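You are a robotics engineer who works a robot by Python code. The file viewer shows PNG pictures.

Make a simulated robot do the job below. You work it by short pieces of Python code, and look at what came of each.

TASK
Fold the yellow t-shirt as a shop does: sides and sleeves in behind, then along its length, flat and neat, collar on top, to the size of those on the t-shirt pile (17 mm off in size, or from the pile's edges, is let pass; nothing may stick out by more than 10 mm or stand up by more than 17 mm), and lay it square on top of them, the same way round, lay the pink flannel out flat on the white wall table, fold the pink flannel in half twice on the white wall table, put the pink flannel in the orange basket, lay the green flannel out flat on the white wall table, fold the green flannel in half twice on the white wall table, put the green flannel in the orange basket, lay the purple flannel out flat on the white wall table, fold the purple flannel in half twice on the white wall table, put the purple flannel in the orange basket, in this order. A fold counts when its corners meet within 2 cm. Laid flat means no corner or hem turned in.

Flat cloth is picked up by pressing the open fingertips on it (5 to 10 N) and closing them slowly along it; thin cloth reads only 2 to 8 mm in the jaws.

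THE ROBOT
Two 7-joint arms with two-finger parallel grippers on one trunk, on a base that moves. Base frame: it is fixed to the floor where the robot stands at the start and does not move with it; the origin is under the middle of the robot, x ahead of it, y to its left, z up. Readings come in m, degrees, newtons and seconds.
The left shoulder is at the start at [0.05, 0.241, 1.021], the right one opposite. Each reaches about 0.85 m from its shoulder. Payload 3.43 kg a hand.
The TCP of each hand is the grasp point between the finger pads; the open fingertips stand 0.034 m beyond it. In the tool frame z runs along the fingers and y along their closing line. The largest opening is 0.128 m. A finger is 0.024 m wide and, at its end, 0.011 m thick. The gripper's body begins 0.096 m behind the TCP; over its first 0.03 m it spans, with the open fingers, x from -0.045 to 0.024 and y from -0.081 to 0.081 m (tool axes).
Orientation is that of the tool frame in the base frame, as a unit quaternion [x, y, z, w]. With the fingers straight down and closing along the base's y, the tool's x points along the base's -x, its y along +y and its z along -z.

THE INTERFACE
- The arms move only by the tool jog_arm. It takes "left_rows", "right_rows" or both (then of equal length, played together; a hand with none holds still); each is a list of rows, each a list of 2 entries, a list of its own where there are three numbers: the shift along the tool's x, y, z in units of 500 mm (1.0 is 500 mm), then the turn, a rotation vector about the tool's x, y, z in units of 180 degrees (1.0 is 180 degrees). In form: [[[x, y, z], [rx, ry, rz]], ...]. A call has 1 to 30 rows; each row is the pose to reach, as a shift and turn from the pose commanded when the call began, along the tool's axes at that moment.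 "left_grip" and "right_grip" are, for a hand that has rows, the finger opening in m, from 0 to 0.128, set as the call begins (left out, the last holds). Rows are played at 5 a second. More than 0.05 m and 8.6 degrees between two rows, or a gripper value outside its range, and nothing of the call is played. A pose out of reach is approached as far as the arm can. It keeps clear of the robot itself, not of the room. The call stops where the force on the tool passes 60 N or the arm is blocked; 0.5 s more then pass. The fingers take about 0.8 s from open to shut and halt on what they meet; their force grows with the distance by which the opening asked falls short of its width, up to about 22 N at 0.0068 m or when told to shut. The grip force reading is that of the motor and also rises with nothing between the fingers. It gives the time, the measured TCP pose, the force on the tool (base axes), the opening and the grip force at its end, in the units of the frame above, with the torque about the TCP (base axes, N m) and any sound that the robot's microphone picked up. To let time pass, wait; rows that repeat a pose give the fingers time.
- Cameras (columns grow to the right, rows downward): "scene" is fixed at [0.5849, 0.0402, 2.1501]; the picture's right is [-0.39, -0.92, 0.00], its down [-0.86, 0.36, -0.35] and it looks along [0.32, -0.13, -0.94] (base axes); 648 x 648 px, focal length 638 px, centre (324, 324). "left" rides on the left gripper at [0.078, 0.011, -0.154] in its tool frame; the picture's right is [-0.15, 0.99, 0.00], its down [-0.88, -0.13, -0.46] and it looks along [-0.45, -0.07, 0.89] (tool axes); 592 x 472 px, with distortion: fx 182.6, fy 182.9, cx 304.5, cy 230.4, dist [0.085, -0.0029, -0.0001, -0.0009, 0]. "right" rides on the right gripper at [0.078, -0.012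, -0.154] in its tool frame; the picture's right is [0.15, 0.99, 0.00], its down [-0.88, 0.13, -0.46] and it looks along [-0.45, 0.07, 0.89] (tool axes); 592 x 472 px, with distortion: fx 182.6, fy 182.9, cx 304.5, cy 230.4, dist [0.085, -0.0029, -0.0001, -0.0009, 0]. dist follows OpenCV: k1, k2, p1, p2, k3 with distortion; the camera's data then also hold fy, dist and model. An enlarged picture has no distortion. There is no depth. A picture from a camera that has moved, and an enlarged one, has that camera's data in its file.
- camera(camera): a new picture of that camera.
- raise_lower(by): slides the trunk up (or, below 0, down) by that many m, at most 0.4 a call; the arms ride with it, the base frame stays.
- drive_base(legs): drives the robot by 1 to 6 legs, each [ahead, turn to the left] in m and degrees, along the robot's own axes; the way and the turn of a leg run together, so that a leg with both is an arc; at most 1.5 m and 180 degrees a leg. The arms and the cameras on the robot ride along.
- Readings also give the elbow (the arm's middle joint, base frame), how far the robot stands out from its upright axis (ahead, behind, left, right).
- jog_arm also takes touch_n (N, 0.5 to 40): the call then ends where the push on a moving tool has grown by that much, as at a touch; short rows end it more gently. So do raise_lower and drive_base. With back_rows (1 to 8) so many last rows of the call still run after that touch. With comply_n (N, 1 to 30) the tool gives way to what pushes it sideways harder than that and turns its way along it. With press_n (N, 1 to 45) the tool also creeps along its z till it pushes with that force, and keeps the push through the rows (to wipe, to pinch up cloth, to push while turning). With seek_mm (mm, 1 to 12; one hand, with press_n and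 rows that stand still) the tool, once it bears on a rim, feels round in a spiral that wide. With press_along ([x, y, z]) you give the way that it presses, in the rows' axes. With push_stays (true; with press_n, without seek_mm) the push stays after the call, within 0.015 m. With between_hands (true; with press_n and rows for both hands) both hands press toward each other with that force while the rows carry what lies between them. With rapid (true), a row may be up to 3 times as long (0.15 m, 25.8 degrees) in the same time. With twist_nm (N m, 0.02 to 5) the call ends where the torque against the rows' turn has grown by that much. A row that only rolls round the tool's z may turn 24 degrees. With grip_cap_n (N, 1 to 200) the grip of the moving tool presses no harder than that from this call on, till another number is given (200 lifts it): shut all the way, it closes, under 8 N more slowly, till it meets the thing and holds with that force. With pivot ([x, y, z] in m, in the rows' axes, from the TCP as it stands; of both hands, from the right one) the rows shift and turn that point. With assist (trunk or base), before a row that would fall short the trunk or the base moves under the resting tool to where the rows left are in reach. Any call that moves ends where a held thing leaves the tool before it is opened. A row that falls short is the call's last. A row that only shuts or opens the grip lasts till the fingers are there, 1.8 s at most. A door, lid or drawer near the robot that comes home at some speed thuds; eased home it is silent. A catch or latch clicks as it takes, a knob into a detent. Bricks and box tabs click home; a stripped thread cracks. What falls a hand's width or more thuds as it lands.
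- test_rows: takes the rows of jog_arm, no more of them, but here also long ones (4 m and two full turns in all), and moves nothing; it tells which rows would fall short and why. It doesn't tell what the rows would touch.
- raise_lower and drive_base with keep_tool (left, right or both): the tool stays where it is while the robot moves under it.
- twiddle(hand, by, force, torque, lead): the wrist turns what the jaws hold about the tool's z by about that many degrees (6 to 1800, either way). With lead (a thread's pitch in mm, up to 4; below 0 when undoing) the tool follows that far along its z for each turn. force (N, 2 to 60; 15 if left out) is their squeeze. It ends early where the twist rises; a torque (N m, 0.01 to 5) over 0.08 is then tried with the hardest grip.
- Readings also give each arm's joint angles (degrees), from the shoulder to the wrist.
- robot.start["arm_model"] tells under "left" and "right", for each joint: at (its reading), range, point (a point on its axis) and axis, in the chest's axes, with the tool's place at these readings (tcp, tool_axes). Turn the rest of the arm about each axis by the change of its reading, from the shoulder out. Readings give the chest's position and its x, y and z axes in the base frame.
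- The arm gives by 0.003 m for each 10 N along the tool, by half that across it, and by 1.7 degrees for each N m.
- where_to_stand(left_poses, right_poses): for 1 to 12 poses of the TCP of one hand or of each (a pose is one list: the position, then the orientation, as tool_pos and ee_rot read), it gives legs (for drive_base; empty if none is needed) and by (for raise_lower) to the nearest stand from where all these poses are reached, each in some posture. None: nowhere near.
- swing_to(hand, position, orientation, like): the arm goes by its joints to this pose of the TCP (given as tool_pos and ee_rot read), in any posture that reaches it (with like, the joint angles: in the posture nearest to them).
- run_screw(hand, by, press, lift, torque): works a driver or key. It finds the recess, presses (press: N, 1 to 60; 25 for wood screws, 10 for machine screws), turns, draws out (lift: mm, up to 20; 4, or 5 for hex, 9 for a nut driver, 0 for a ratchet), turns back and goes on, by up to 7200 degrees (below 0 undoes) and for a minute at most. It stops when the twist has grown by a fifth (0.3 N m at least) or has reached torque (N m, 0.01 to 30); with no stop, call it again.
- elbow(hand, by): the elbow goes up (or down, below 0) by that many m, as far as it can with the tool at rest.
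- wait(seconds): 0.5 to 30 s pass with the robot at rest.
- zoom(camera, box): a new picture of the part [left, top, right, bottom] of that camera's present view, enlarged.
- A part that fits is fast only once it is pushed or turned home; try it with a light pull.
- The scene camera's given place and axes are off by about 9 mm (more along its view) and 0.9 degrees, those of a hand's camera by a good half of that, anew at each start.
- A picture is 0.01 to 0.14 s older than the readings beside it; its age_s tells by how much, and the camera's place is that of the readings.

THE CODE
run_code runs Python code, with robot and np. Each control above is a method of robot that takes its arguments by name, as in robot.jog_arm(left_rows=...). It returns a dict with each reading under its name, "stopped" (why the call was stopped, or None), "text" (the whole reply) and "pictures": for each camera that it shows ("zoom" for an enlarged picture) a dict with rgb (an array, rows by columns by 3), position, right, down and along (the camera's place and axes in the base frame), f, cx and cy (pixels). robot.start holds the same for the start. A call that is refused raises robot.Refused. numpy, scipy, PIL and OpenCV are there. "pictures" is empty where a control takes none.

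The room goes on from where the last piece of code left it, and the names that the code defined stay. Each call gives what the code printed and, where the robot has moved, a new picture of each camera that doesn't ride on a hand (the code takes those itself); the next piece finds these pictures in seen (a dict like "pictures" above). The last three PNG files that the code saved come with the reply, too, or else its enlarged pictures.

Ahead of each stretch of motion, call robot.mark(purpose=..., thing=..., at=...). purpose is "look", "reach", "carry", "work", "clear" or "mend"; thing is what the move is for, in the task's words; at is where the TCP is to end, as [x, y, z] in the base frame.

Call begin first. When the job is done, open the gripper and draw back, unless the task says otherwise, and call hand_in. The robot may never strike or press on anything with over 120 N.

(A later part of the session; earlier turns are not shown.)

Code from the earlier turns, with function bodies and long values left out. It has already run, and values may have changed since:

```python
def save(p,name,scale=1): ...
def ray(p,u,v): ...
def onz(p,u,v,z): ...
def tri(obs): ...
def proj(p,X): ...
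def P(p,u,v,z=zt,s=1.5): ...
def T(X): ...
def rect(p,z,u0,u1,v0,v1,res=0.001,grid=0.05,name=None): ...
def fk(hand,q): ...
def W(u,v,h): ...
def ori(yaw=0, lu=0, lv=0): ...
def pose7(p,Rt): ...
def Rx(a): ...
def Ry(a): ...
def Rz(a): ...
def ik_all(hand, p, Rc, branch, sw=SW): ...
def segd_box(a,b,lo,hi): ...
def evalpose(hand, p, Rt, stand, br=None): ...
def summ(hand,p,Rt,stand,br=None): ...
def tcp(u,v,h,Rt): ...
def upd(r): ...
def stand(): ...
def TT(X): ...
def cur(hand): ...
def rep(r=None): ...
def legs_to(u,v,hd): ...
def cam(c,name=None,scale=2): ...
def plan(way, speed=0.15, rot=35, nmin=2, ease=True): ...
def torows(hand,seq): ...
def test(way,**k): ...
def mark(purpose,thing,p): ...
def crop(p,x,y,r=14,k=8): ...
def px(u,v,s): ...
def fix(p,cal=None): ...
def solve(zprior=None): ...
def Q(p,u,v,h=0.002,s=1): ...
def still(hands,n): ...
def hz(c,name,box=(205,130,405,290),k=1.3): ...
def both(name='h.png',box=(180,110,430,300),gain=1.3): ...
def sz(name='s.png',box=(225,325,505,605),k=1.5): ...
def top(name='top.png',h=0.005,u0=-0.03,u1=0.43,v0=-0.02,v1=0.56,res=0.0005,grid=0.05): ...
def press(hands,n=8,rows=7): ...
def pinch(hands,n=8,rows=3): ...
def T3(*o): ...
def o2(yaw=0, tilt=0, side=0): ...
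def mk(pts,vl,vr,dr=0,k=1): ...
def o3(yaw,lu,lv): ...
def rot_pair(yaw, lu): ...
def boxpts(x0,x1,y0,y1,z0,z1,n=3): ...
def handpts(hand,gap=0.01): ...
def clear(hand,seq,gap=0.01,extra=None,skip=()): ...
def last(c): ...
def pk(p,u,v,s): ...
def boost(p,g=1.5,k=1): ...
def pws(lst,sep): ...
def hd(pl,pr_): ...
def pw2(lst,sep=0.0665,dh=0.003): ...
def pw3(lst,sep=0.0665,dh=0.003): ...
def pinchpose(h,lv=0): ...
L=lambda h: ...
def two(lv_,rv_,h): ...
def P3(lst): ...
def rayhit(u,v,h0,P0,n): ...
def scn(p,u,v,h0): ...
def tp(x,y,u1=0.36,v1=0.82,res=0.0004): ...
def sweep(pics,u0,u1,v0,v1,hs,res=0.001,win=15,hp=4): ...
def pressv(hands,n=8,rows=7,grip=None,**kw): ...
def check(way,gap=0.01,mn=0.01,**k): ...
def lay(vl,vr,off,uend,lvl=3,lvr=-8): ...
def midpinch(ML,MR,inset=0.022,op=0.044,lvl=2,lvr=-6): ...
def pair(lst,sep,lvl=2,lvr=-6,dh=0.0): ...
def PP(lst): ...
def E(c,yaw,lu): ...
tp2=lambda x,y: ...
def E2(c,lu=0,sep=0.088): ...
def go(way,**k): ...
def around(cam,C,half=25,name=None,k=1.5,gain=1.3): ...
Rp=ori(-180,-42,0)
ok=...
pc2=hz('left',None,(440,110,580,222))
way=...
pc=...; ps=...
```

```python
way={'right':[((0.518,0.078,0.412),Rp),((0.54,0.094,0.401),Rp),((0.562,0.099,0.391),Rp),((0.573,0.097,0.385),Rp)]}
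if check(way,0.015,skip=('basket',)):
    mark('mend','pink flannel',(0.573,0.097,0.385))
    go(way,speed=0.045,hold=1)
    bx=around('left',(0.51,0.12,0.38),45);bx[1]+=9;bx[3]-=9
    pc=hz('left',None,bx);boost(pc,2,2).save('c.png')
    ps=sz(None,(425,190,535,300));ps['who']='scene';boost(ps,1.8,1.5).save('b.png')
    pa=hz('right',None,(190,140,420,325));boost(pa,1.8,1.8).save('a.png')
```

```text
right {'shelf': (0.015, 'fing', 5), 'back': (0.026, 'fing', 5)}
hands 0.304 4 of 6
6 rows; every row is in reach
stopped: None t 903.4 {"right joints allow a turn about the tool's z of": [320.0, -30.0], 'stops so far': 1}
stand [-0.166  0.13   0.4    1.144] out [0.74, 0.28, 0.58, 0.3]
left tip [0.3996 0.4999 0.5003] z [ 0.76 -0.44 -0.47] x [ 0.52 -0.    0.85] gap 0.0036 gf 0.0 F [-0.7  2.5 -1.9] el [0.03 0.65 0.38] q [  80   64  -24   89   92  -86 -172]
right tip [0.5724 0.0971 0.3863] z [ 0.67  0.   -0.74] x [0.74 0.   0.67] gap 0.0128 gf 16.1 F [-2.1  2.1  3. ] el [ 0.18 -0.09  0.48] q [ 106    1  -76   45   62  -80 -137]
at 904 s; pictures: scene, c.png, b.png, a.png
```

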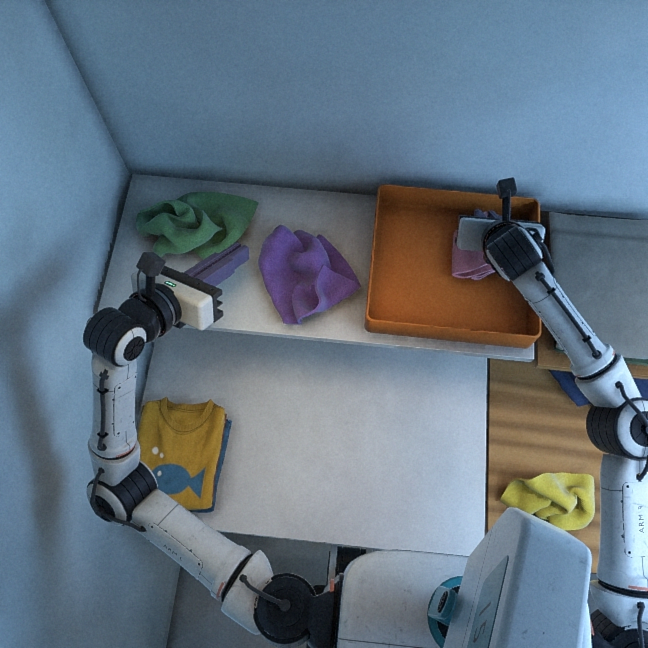

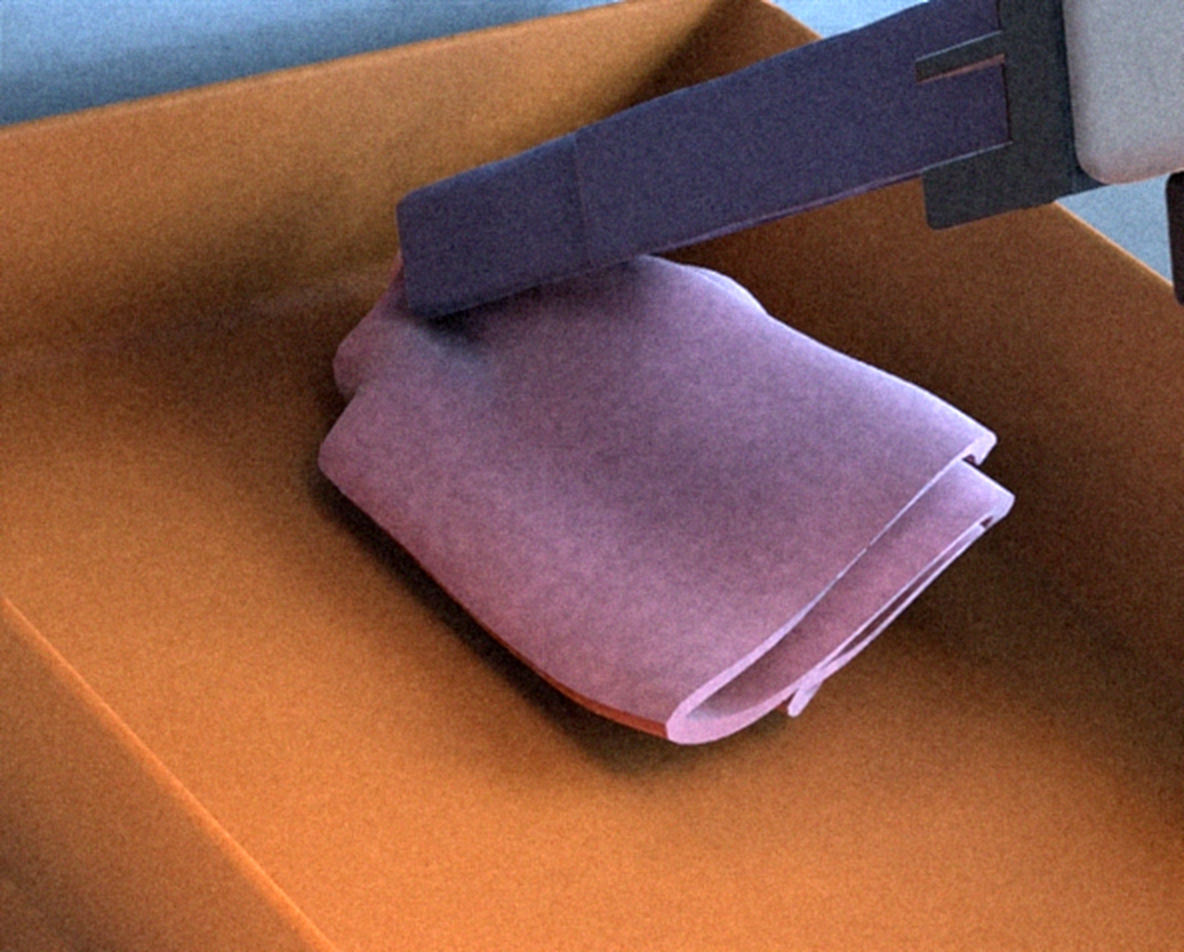

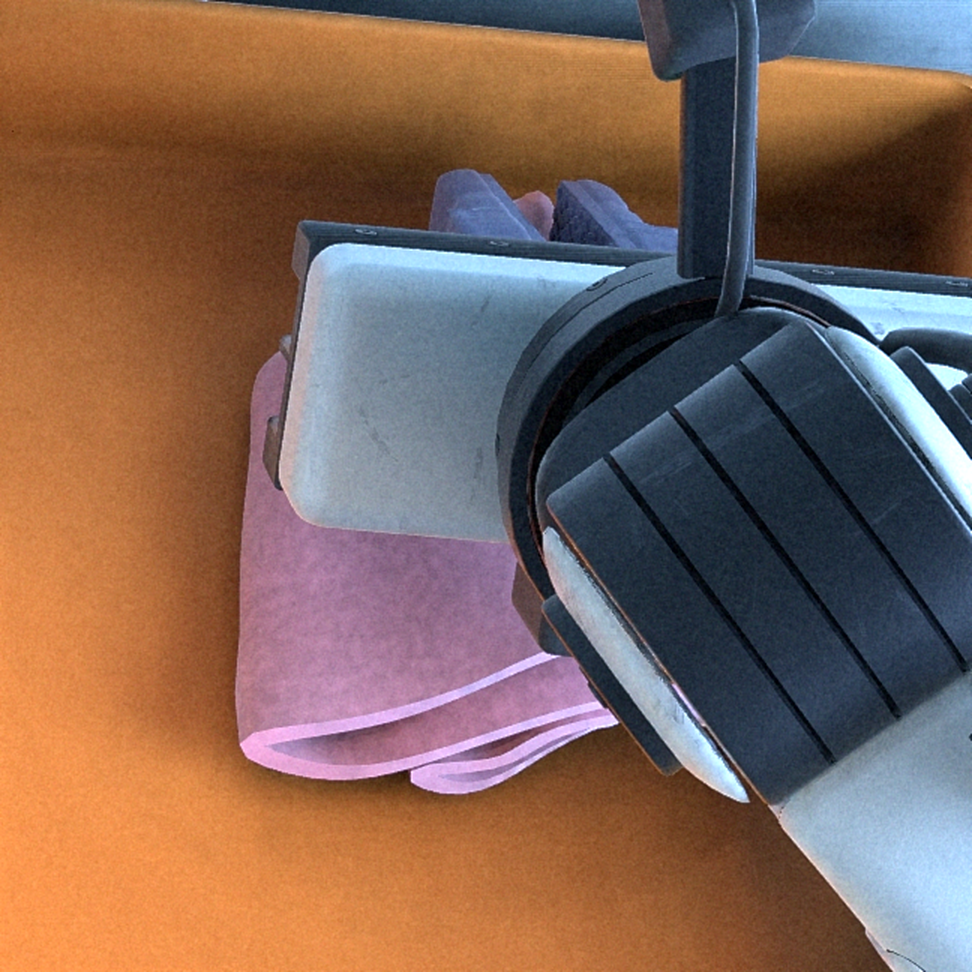

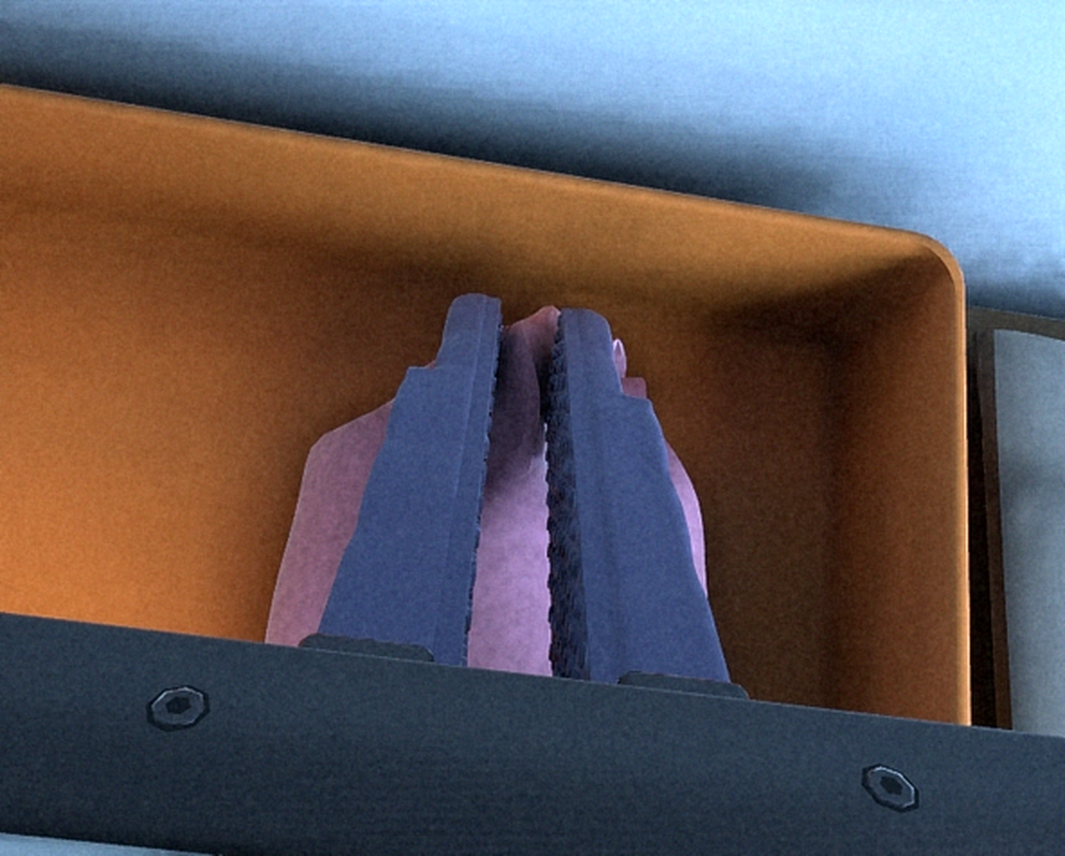

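```python
mark('clear','pink flannel',(0.573,0.097,0.382))
pressv(['right'],6,4)
pressv(['right'],6,4,grip=0.052)
bx=around('left',(0.51,0.12,0.38),45);bx[1]+=9;bx[3]-=9
pc=hz('left',None,bx);boost(pc,2,2).save('c.png')
ps=sz(None,(425,190,535,300));ps['who']='scene';boost(ps,1.8,1.5).save('b.png')
pa=hz('right',None,(190,140,420,325));boost(pa,1.8,1.8).save('a.png')
```

```text
stopped: None t 904.6 {'left_mean force': [0.66, 2.55, -1.76], 'right_mean force': [-0.99, 2.28, 3.92], "right joints allow a turn about the tool's z of": [330.0, -30.0], 'stops so far': 1}
stand [-0.166  0.13   0.4    1.144] out [0.74, 0.28, 0.58, 0.3]
left tip [0.3995 0.5    0.5004] z [ 0.76 -0.44 -0.47] x [ 0.52 -0.    0.85] gap 0.0036 gf 0.0 F [-0.4  2.6 -1.9] el [0.03 0.65 0.38] q [  80   64  -24   89   92  -86 -172]
right tip [0.5726 0.0969 0.3844] z [ 0.68  0.   -0.74] x [ 0.74 -0.    0.68] gap 0.0128 gf 16.1 F [-2.1  1.7  4.2] el [ 0.19 -0.09  0.48] q [ 106    1  -76   45   62  -80 -136]
stopped: None t 906.3 {'left_mean force': [-0.16, 2.14, -0.68], 'right_mean force': [-1.08, 2.65, 1.82], "right joints allow a turn about the tool's z of": [330.0, -30.0], 'stops so far': 1}
stand [-0.166  0.13   0.4    1.144] out [0.75, 0.28, 0.58, 0.3]
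left tip [0.3997 0.4999 0.5003] z [ 0.76 -0.44 -0.47] x [ 0.52 -0.    0.85] gap 0.0036 gf 0.0 F [-1.2  1.3 -0.4] el [0.03 0.65 0.38] q [  80   64  -24   89   92  -86 -172]
right tip [0.5732 0.0975 0.3793] z [ 0.67 -0.   -0.74] x [0.74 0.   0.67] gap 0.0517 gf 0.1 F [-1.9  1.7  3.4] el [ 0.19 -0.09  0.47] q [ 105    1  -76   45   62  -80 -136]
at 906 s; pictures: scene, c.png, b.png, a.png
```

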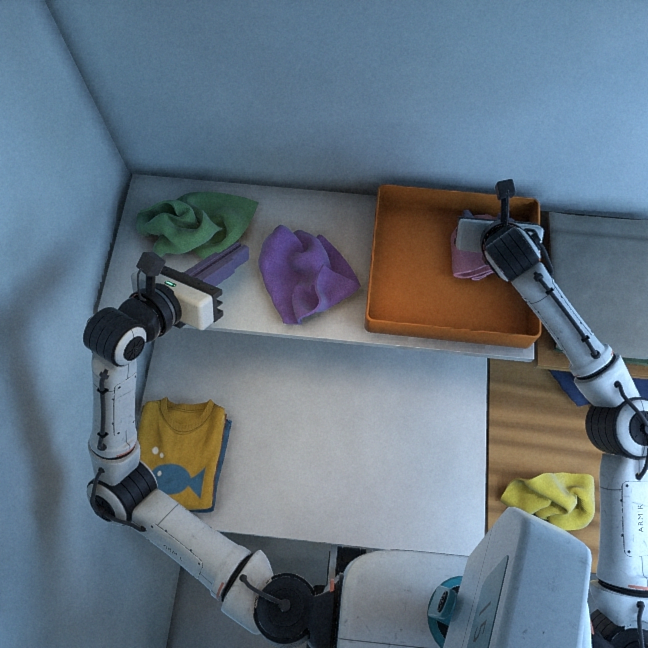

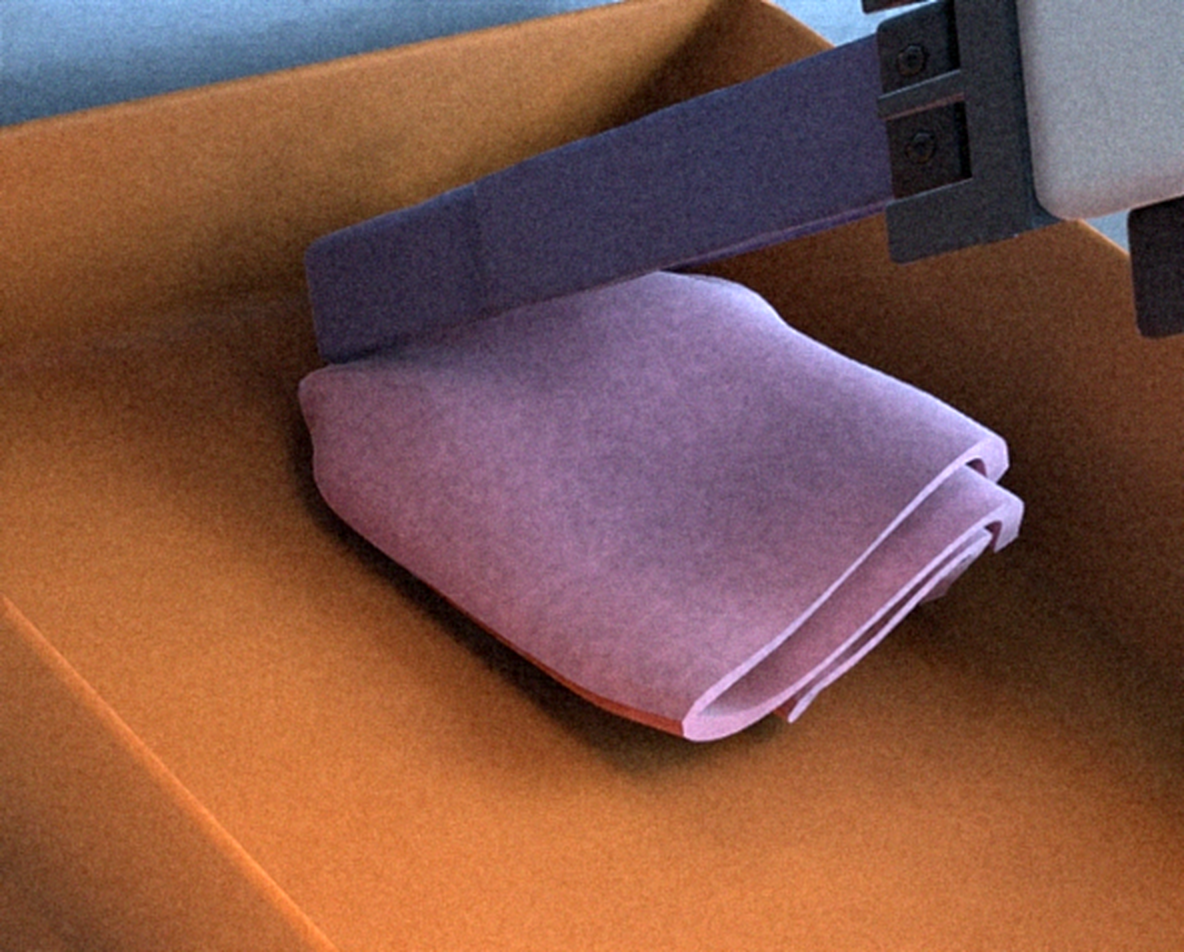

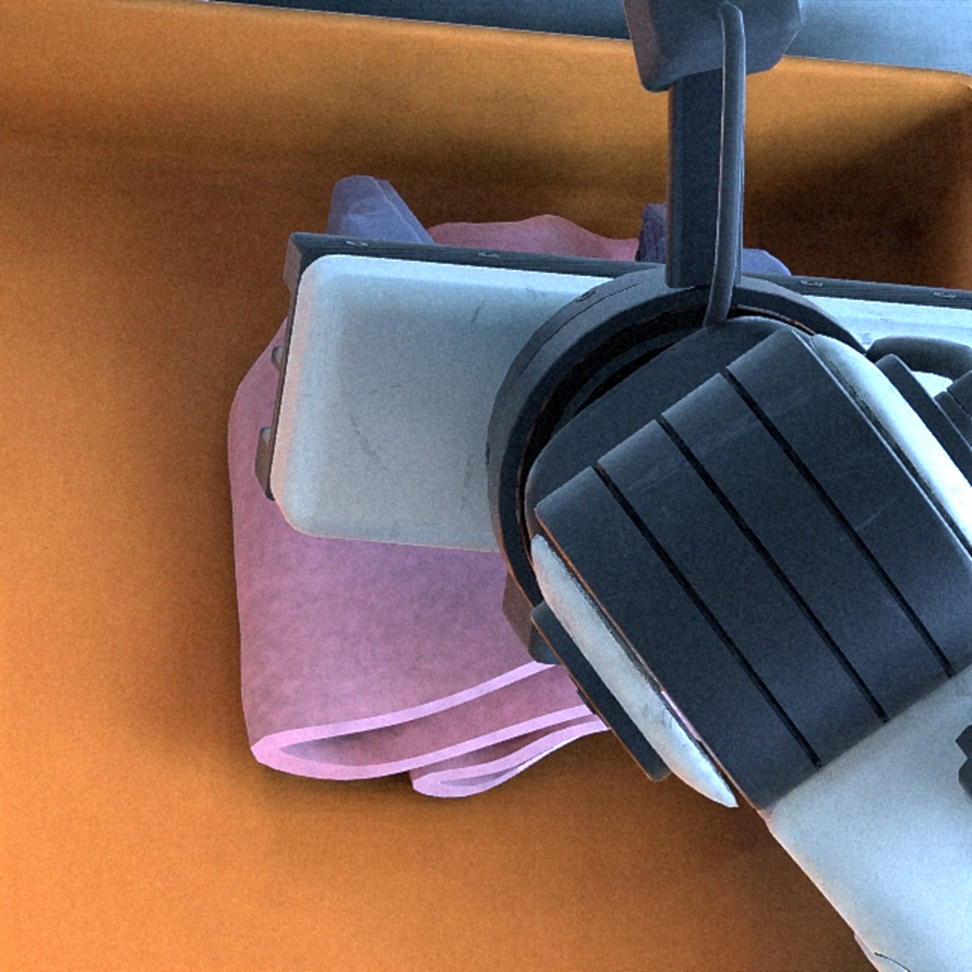

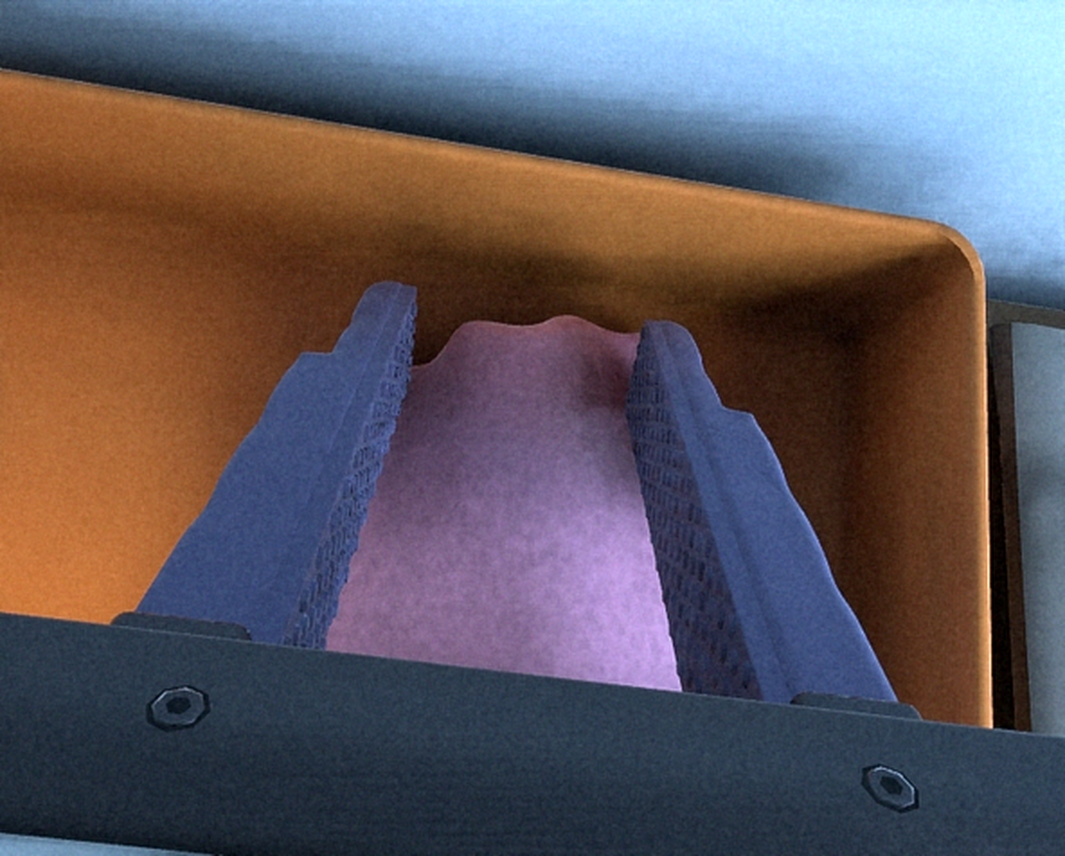

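```python
way={'right':[((0.565,0.0975,0.415),Rp),((0.50,0.09,0.462),ori(-180,-52,0)),((0.41,0.08,0.465),ori(-180,-68,0)),((0.355,0.075,0.445),Rz(np.radians(8))@ori(-180,-78,0))]}
if check(way,0.085,skip=('basket',)):
    mark('clear','pink flannel',(0.355,0.075,0.445))
    go(way,speed=[0.08,0.15,0.15,0.15],quiet=True)
    bx=around('right',(0.49,0.10,0.38),45);bx[1]+=9;bx[3]-=9
    pa=hz('right',None,bx);boost(pa,2.0,2).save('a.png')
    bx=around('left',(0.51,0.11,0.38),45);bx[1]+=9;bx[3]-=9
    pc=hz('left',None,bx);boost(pc,2,2).save('c.png')
    ps=sz(None,(425,190,535,300));ps['who']='scene';boost(ps,1.8,1.5).save('b.png')
```

```text
right {'shelf': (0.018, 'fing', 0), 'back': (0.027, 'fing', 0)}
hands 0.274 2 of 12
12 rows; every row is in reach
at 909 s; pictures: scene, a.png, c.png, b.png
```

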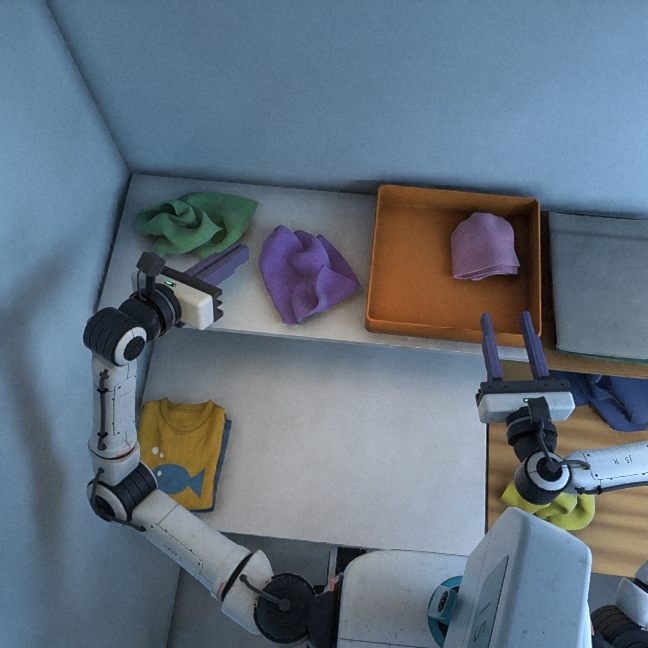

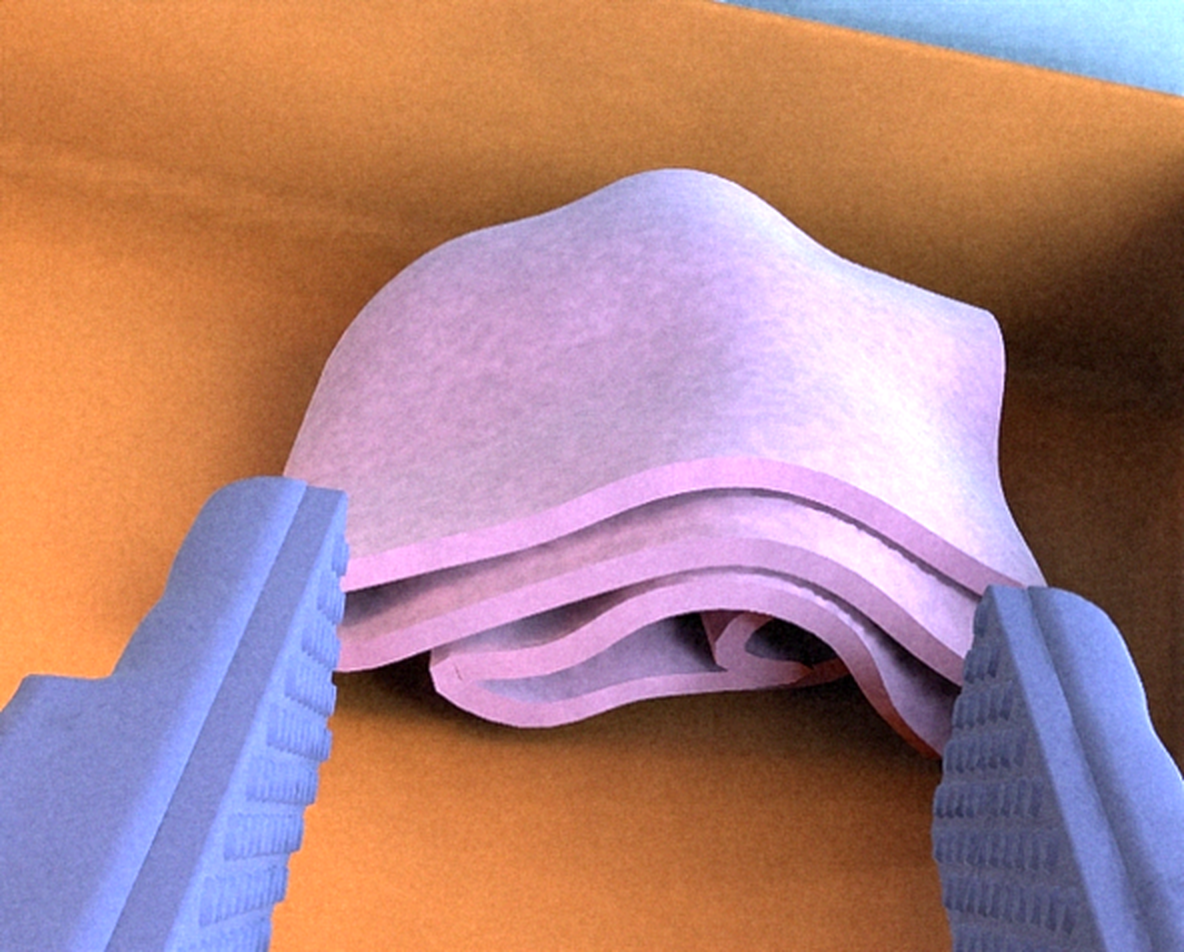

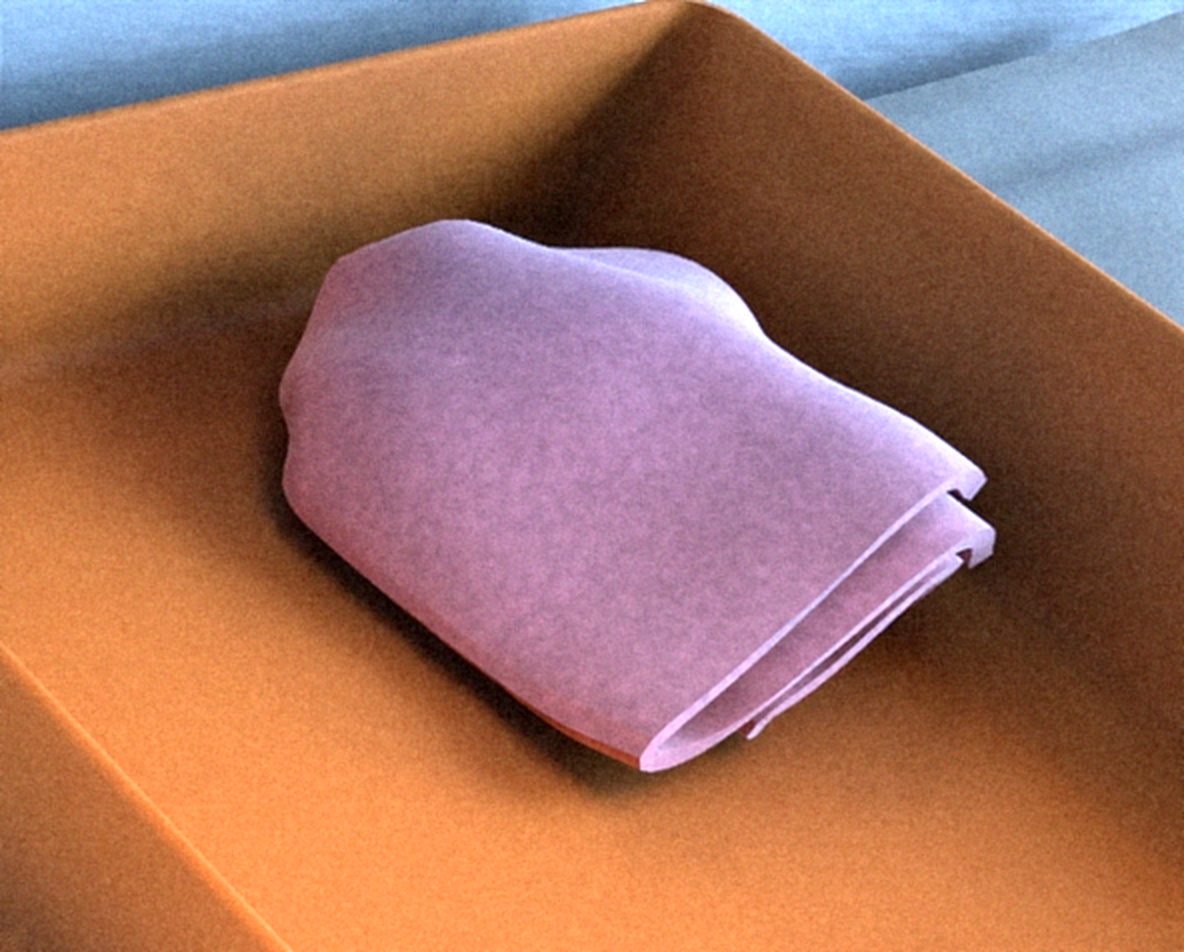

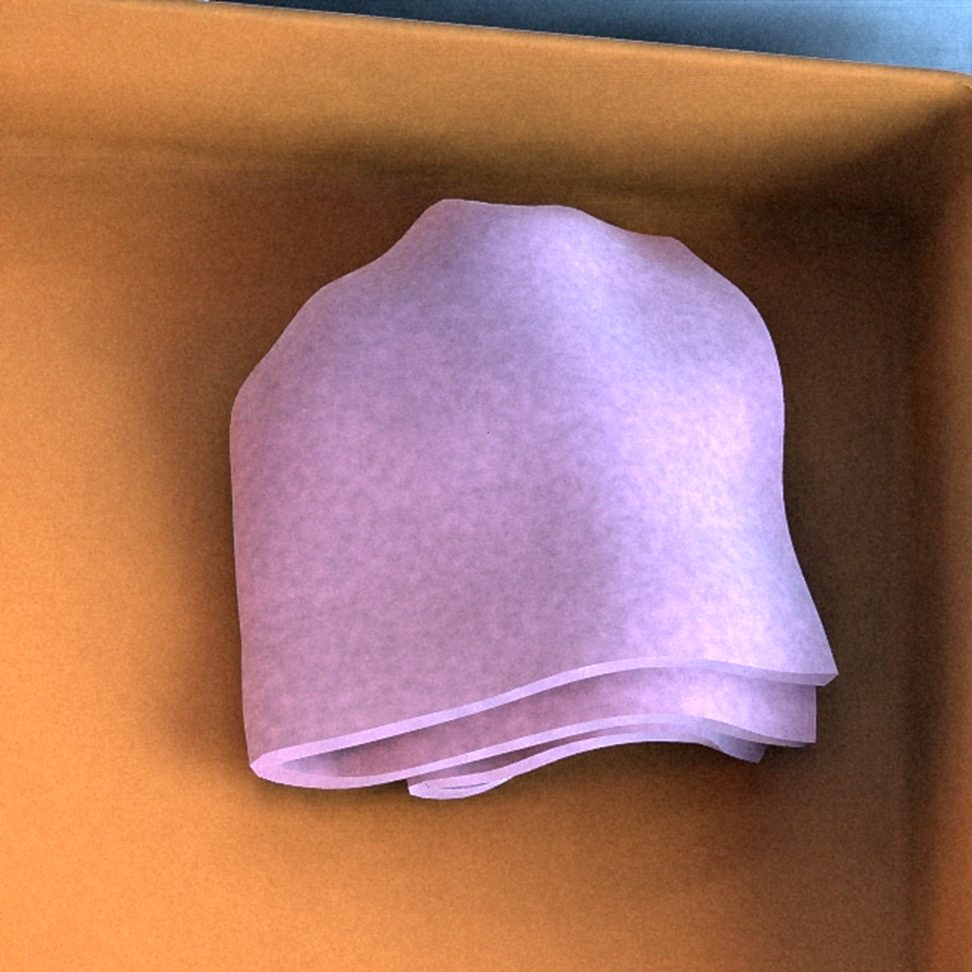

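```python
for x,y in((445,200),(560,208),(670,238),(325,288),(232,410)): print(Q(ps,x,y,0.385,1.5))
print(T3(pk(ps,445,200,1.5),pk(pc,338,260,2)))
```

```text
[0.5789 0.1141 0.385 ]
[0.5795 0.0906 0.385 ]
[0.5747 0.068  0.385 ]
[0.5556 0.1381 0.385 ]
[0.5253 0.156  0.385 ]
(array([0.5848, 0.1135, 0.3802]), [0.0025, 0.0025])
at 909 s; pictures: none, as the robot has not moved
```

```python
way={'right':[((0.42,0.085,0.47),ori(-180,-66,0)),((0.53,0.095,0.455),ori(-180,-46,0)),((0.568,0.095,0.425),Rp),((0.568,0.095,0.39),Rp)]}
if check(way,0.05,skip=('basket',)):
    mark('mend','pink flannel',(0.568,0.095,0.382))
    go(way,speed=[0.15,0.15,0.1,0.05],grip={'right':0.05},quiet=True)
    pressv(['right'],8,7)
    pressv(['right'],8,3,grip=0.0)
    pa=hz('right',None,(190,140,420,325));boost(pa,1.8,1.8).save('a.png')
    bx=around('left',(0.51,0.11,0.38),45);bx[1]+=9;bx[3]-=9
    pc=hz('left',None,bx);boost(pc,2,2).save('c.png')
```

```text
right {'shelf': (0.02, 'fing', 11), 'back': (0.031, 'fing', 9)}
hands 0.292 7 of 12
12 rows; every row is in reach
stopped: None t 914.6 {'left_mean force': [0.57, 2.4, -0.65], 'right_mean force': [-0.12, 1.71, 2.27], "right joints allow a turn about the tool's z of": [330.0, -40.0], 'stops so far': 1}
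stand [-0.166  0.13   0.4    1.144] out [0.74, 0.28, 0.58, 0.31]
left tip [0.3994 0.5004 0.5002] z [ 0.76 -0.44 -0.47] x [ 0.52 -0.    0.85] gap 0.0036 gf 0.1 F [-0.5  2.  -0.5] el [0.03 0.65 0.38] q [  80   64  -24   89   92  -86 -172]
right tip [0.5678 0.0951 0.3793] z [ 0.68 -0.   -0.74] x [0.74 0.   0.68] gap 0.0486 gf 0.1 F [-0.1  1.4  5.2] el [ 0.19 -0.1   0.47] q [ 105    2  -75   49   60  -82 -135]
stopped: None t 916.9 {'left_mean force': [0.42, 1.97, -1.31], 'right_mean force': [-0.84, 0.42, 7.98], "right joints allow a turn about the tool's z of": [330.0, -40.0], 'stops so far': 1}
stand [-0.166  0.13   0.4    1.144] out [0.74, 0.28, 0.58, 0.31]
left tip [0.3988 0.5003 0.5007] z [ 0.76 -0.44 -0.47] x [ 0.52 -0.    0.85] gap 0.0036 gf 0.0 F [-0.8  1.6 -1.5] el [0.03 0.65 0.38] q [  80   64  -24   89   92  -86 -172]
right tip [0.5682 0.0933 0.3775] z [ 0.68 -0.01 -0.74] x [0.74 0.   0.68] gap 0.02 gf 20.7 F [-1.1  0.7  7.1] el [ 0.19 -0.1   0.47] q [ 104    2  -75   49   60  -82 -134]
at 917 s; pictures: scene, a.png, c.png
```

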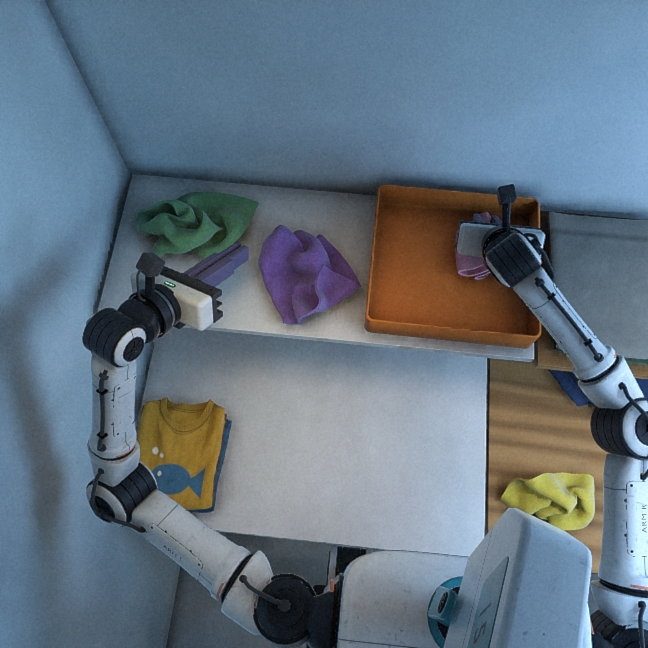

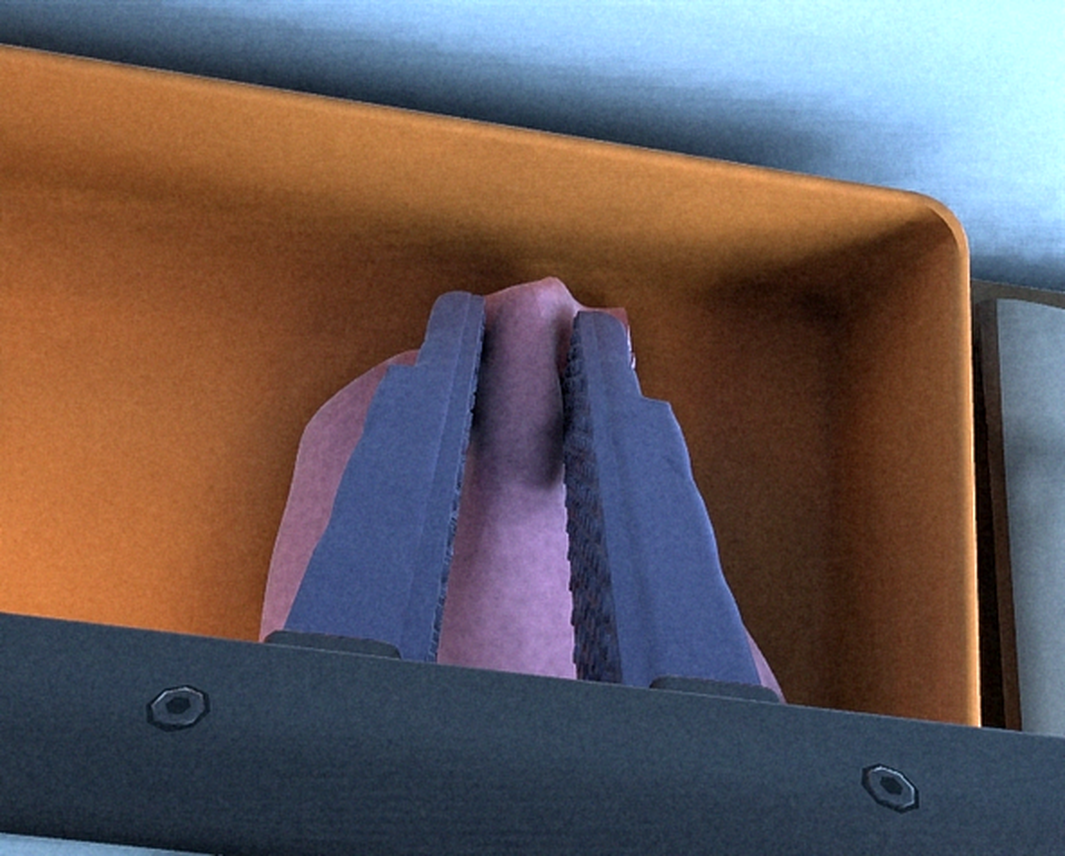

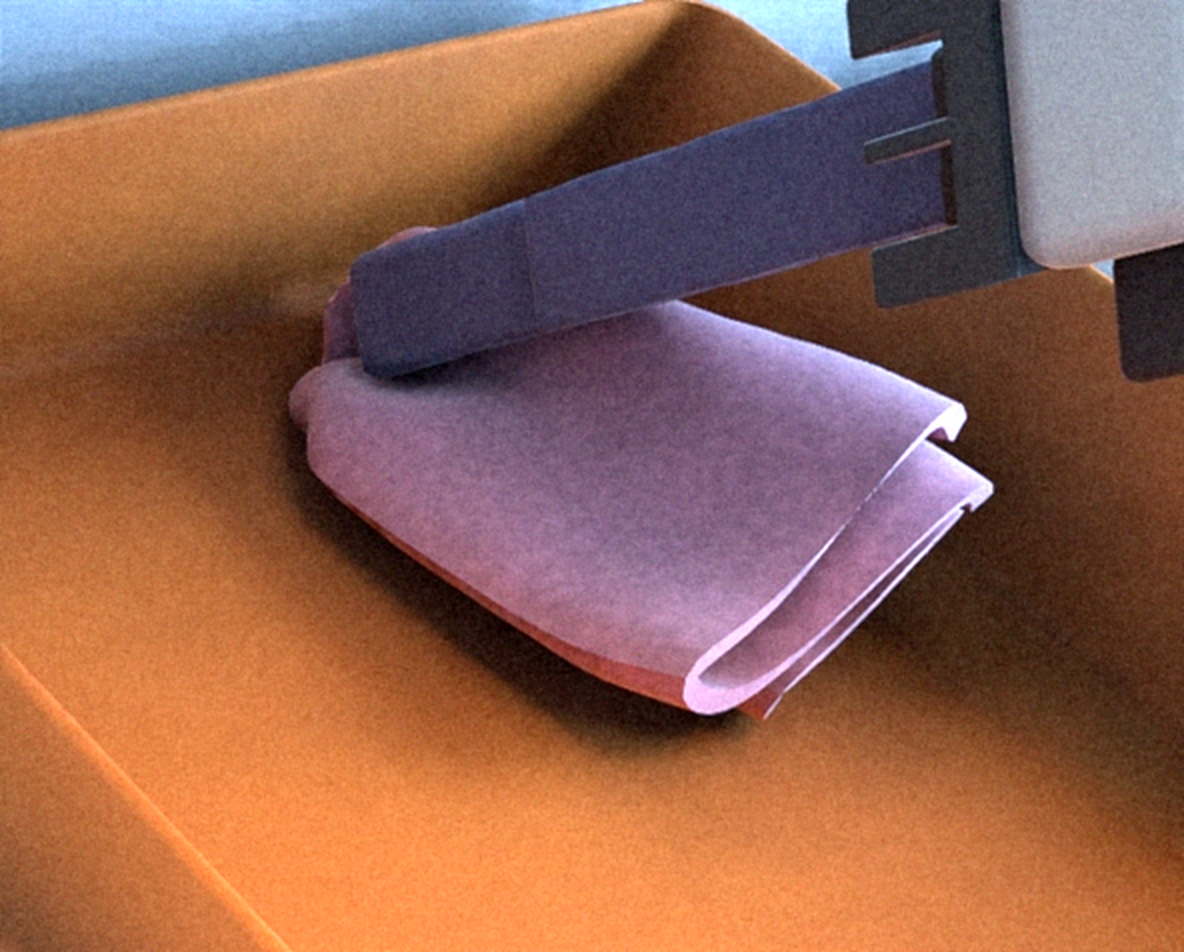

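```python
way={'right':[((0.563,0.094,0.42),Rp),((0.535,0.095,0.47),Rp),((0.48,0.10,0.51),Rp),((0.42,0.11,0.52),Rp)]}
if check(way,0.02,skip=('basket',)):
    mark('mend','pink flannel',(0.245,0.11,0.52))
    go(way,speed=[0.07,0.1,0.12,0.12],quiet=True)
    r=upd(robot.drive_base(legs=[[-0.175,0]]));rep(r)
Rh=Rz(np.radians(42))@ori(-180,-92,0)
way={'right':[((0.21,0.14,0.42),Rz(np.radians(12))@ori(-180,-55,0)),((0.18,0.18,0.29),Rz(np.radians(32))@ori(-180,-78,0)),((0.18,0.19,0.22),Rh)],
     'left':[((0.18,0.46,0.42),ori(205,-42,18)),((0.15,0.38,0.32),ori(250,-15,18)),((0.16,0.33,0.26),ori(270,-4,20))]}
check(way,0.02)
```

```text
right {'shelf': (0.016, 'fing', 0), 'back': (0.031, 'fing', 0)}
hands 0.293 9 of 10
10 rows; every row is in reach
stopped: None t 922.2 {'stops so far': 1}
stand [-0.341  0.127  0.4    1.145] out [0.59, 0.28, 0.58, 0.32]
left tip [0.2233 0.4991 0.5002] z [ 0.76 -0.44 -0.47] x [ 0.52 -0.    0.85] gap 0.0036 gf 0.0 F [-0.1  1.3 -0.5] el [-0.15  0.65  0.38] q [  79   64  -24   89   92  -86 -172]
right tip [0.2448 0.1088 0.5161] z [ 0.66  0.   -0.75] x [ 0.75 -0.    0.66] gap 0.0182 gf 17.8 F [-1.1  1.   0.1] el [-0.02 -0.12  0.55] q [ 119    6  -66   66   69 -105 -124]
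right {}
left {}
hands 0.118 19 of 20
20 rows; every row is in reach
at 922 s; pictures: scene
```

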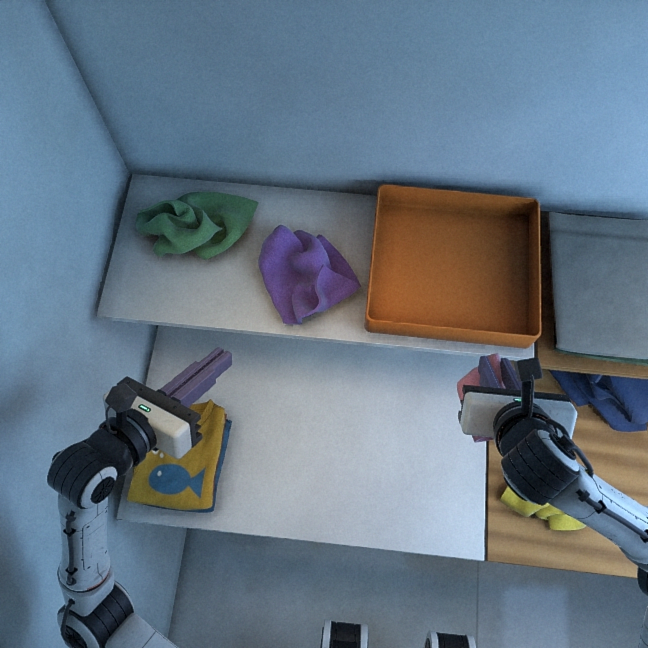

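```python
mark('mend','pink flannel',(0.18,0.19,0.22))
go(way,speed=0.16,rot=30,grip={'left':0.045},hold=2)
def view(cam,C,half=50,name=None,g=1.8,k=2):
    if cam=='scene':
        p=sz(None,around('scene',C,half));p['who']='scene'
        if name: boost(p,min(g,1.5),1.5).save(name)
        return p
    bx=around(cam,C,half);d=int(half*0.2);bx[1]+=d;bx[3]-=d
    bx=[max(0,bx[0]),max(0,bx[1]),min(592,bx[2]),min(472,bx[3])]
    p=hz(cam,None,bx)
    if name: boost(p,g,k).save(name)
    return p
C=(0.17,0.21,0.17)
pc=view('left',C,75,'c.png');pa=view('right',C,90,'a.png');ps=view('scene',C,55,'b.png')
```

```text
stopped: None t 927.4 {'left_mean force': [3.28, 0.42, 3.44], 'right_mean force': [-1.13, 1.12, 0.94], "left joints allow a turn about the tool's z of": [120.0, -220.0], "right joints allow a turn about the tool's z of": [270.0, -130.0], 'stops so far': 1}
stand [-0.341  0.127  0.4    1.145] out [0.56, 0.28, 0.52, 0.47]
left tip [0.1599 0.3298 0.2595] z [ 0.06 -0.34 -0.94] x [ 0.02  0.94 -0.34] gap 0.0452 gf 0.0 F [2.6 1.7 3.1] el [-0.07  0.58  0.37] q [  82   45  -54   91   96 -103  -44]
right tip [0.1796 0.19   0.2192] z [0.74 0.67 0.04] x [-0.03 -0.02  1.  ] gap 0.0169 gf 15.0 F [-2.1  0.1  1.2] el [-0.07 -0.28  0.25] q [ 58  38 -92 119 -42 -42 -79]
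at 928 s; pictures: scene, c.png, a.png, b.png
```

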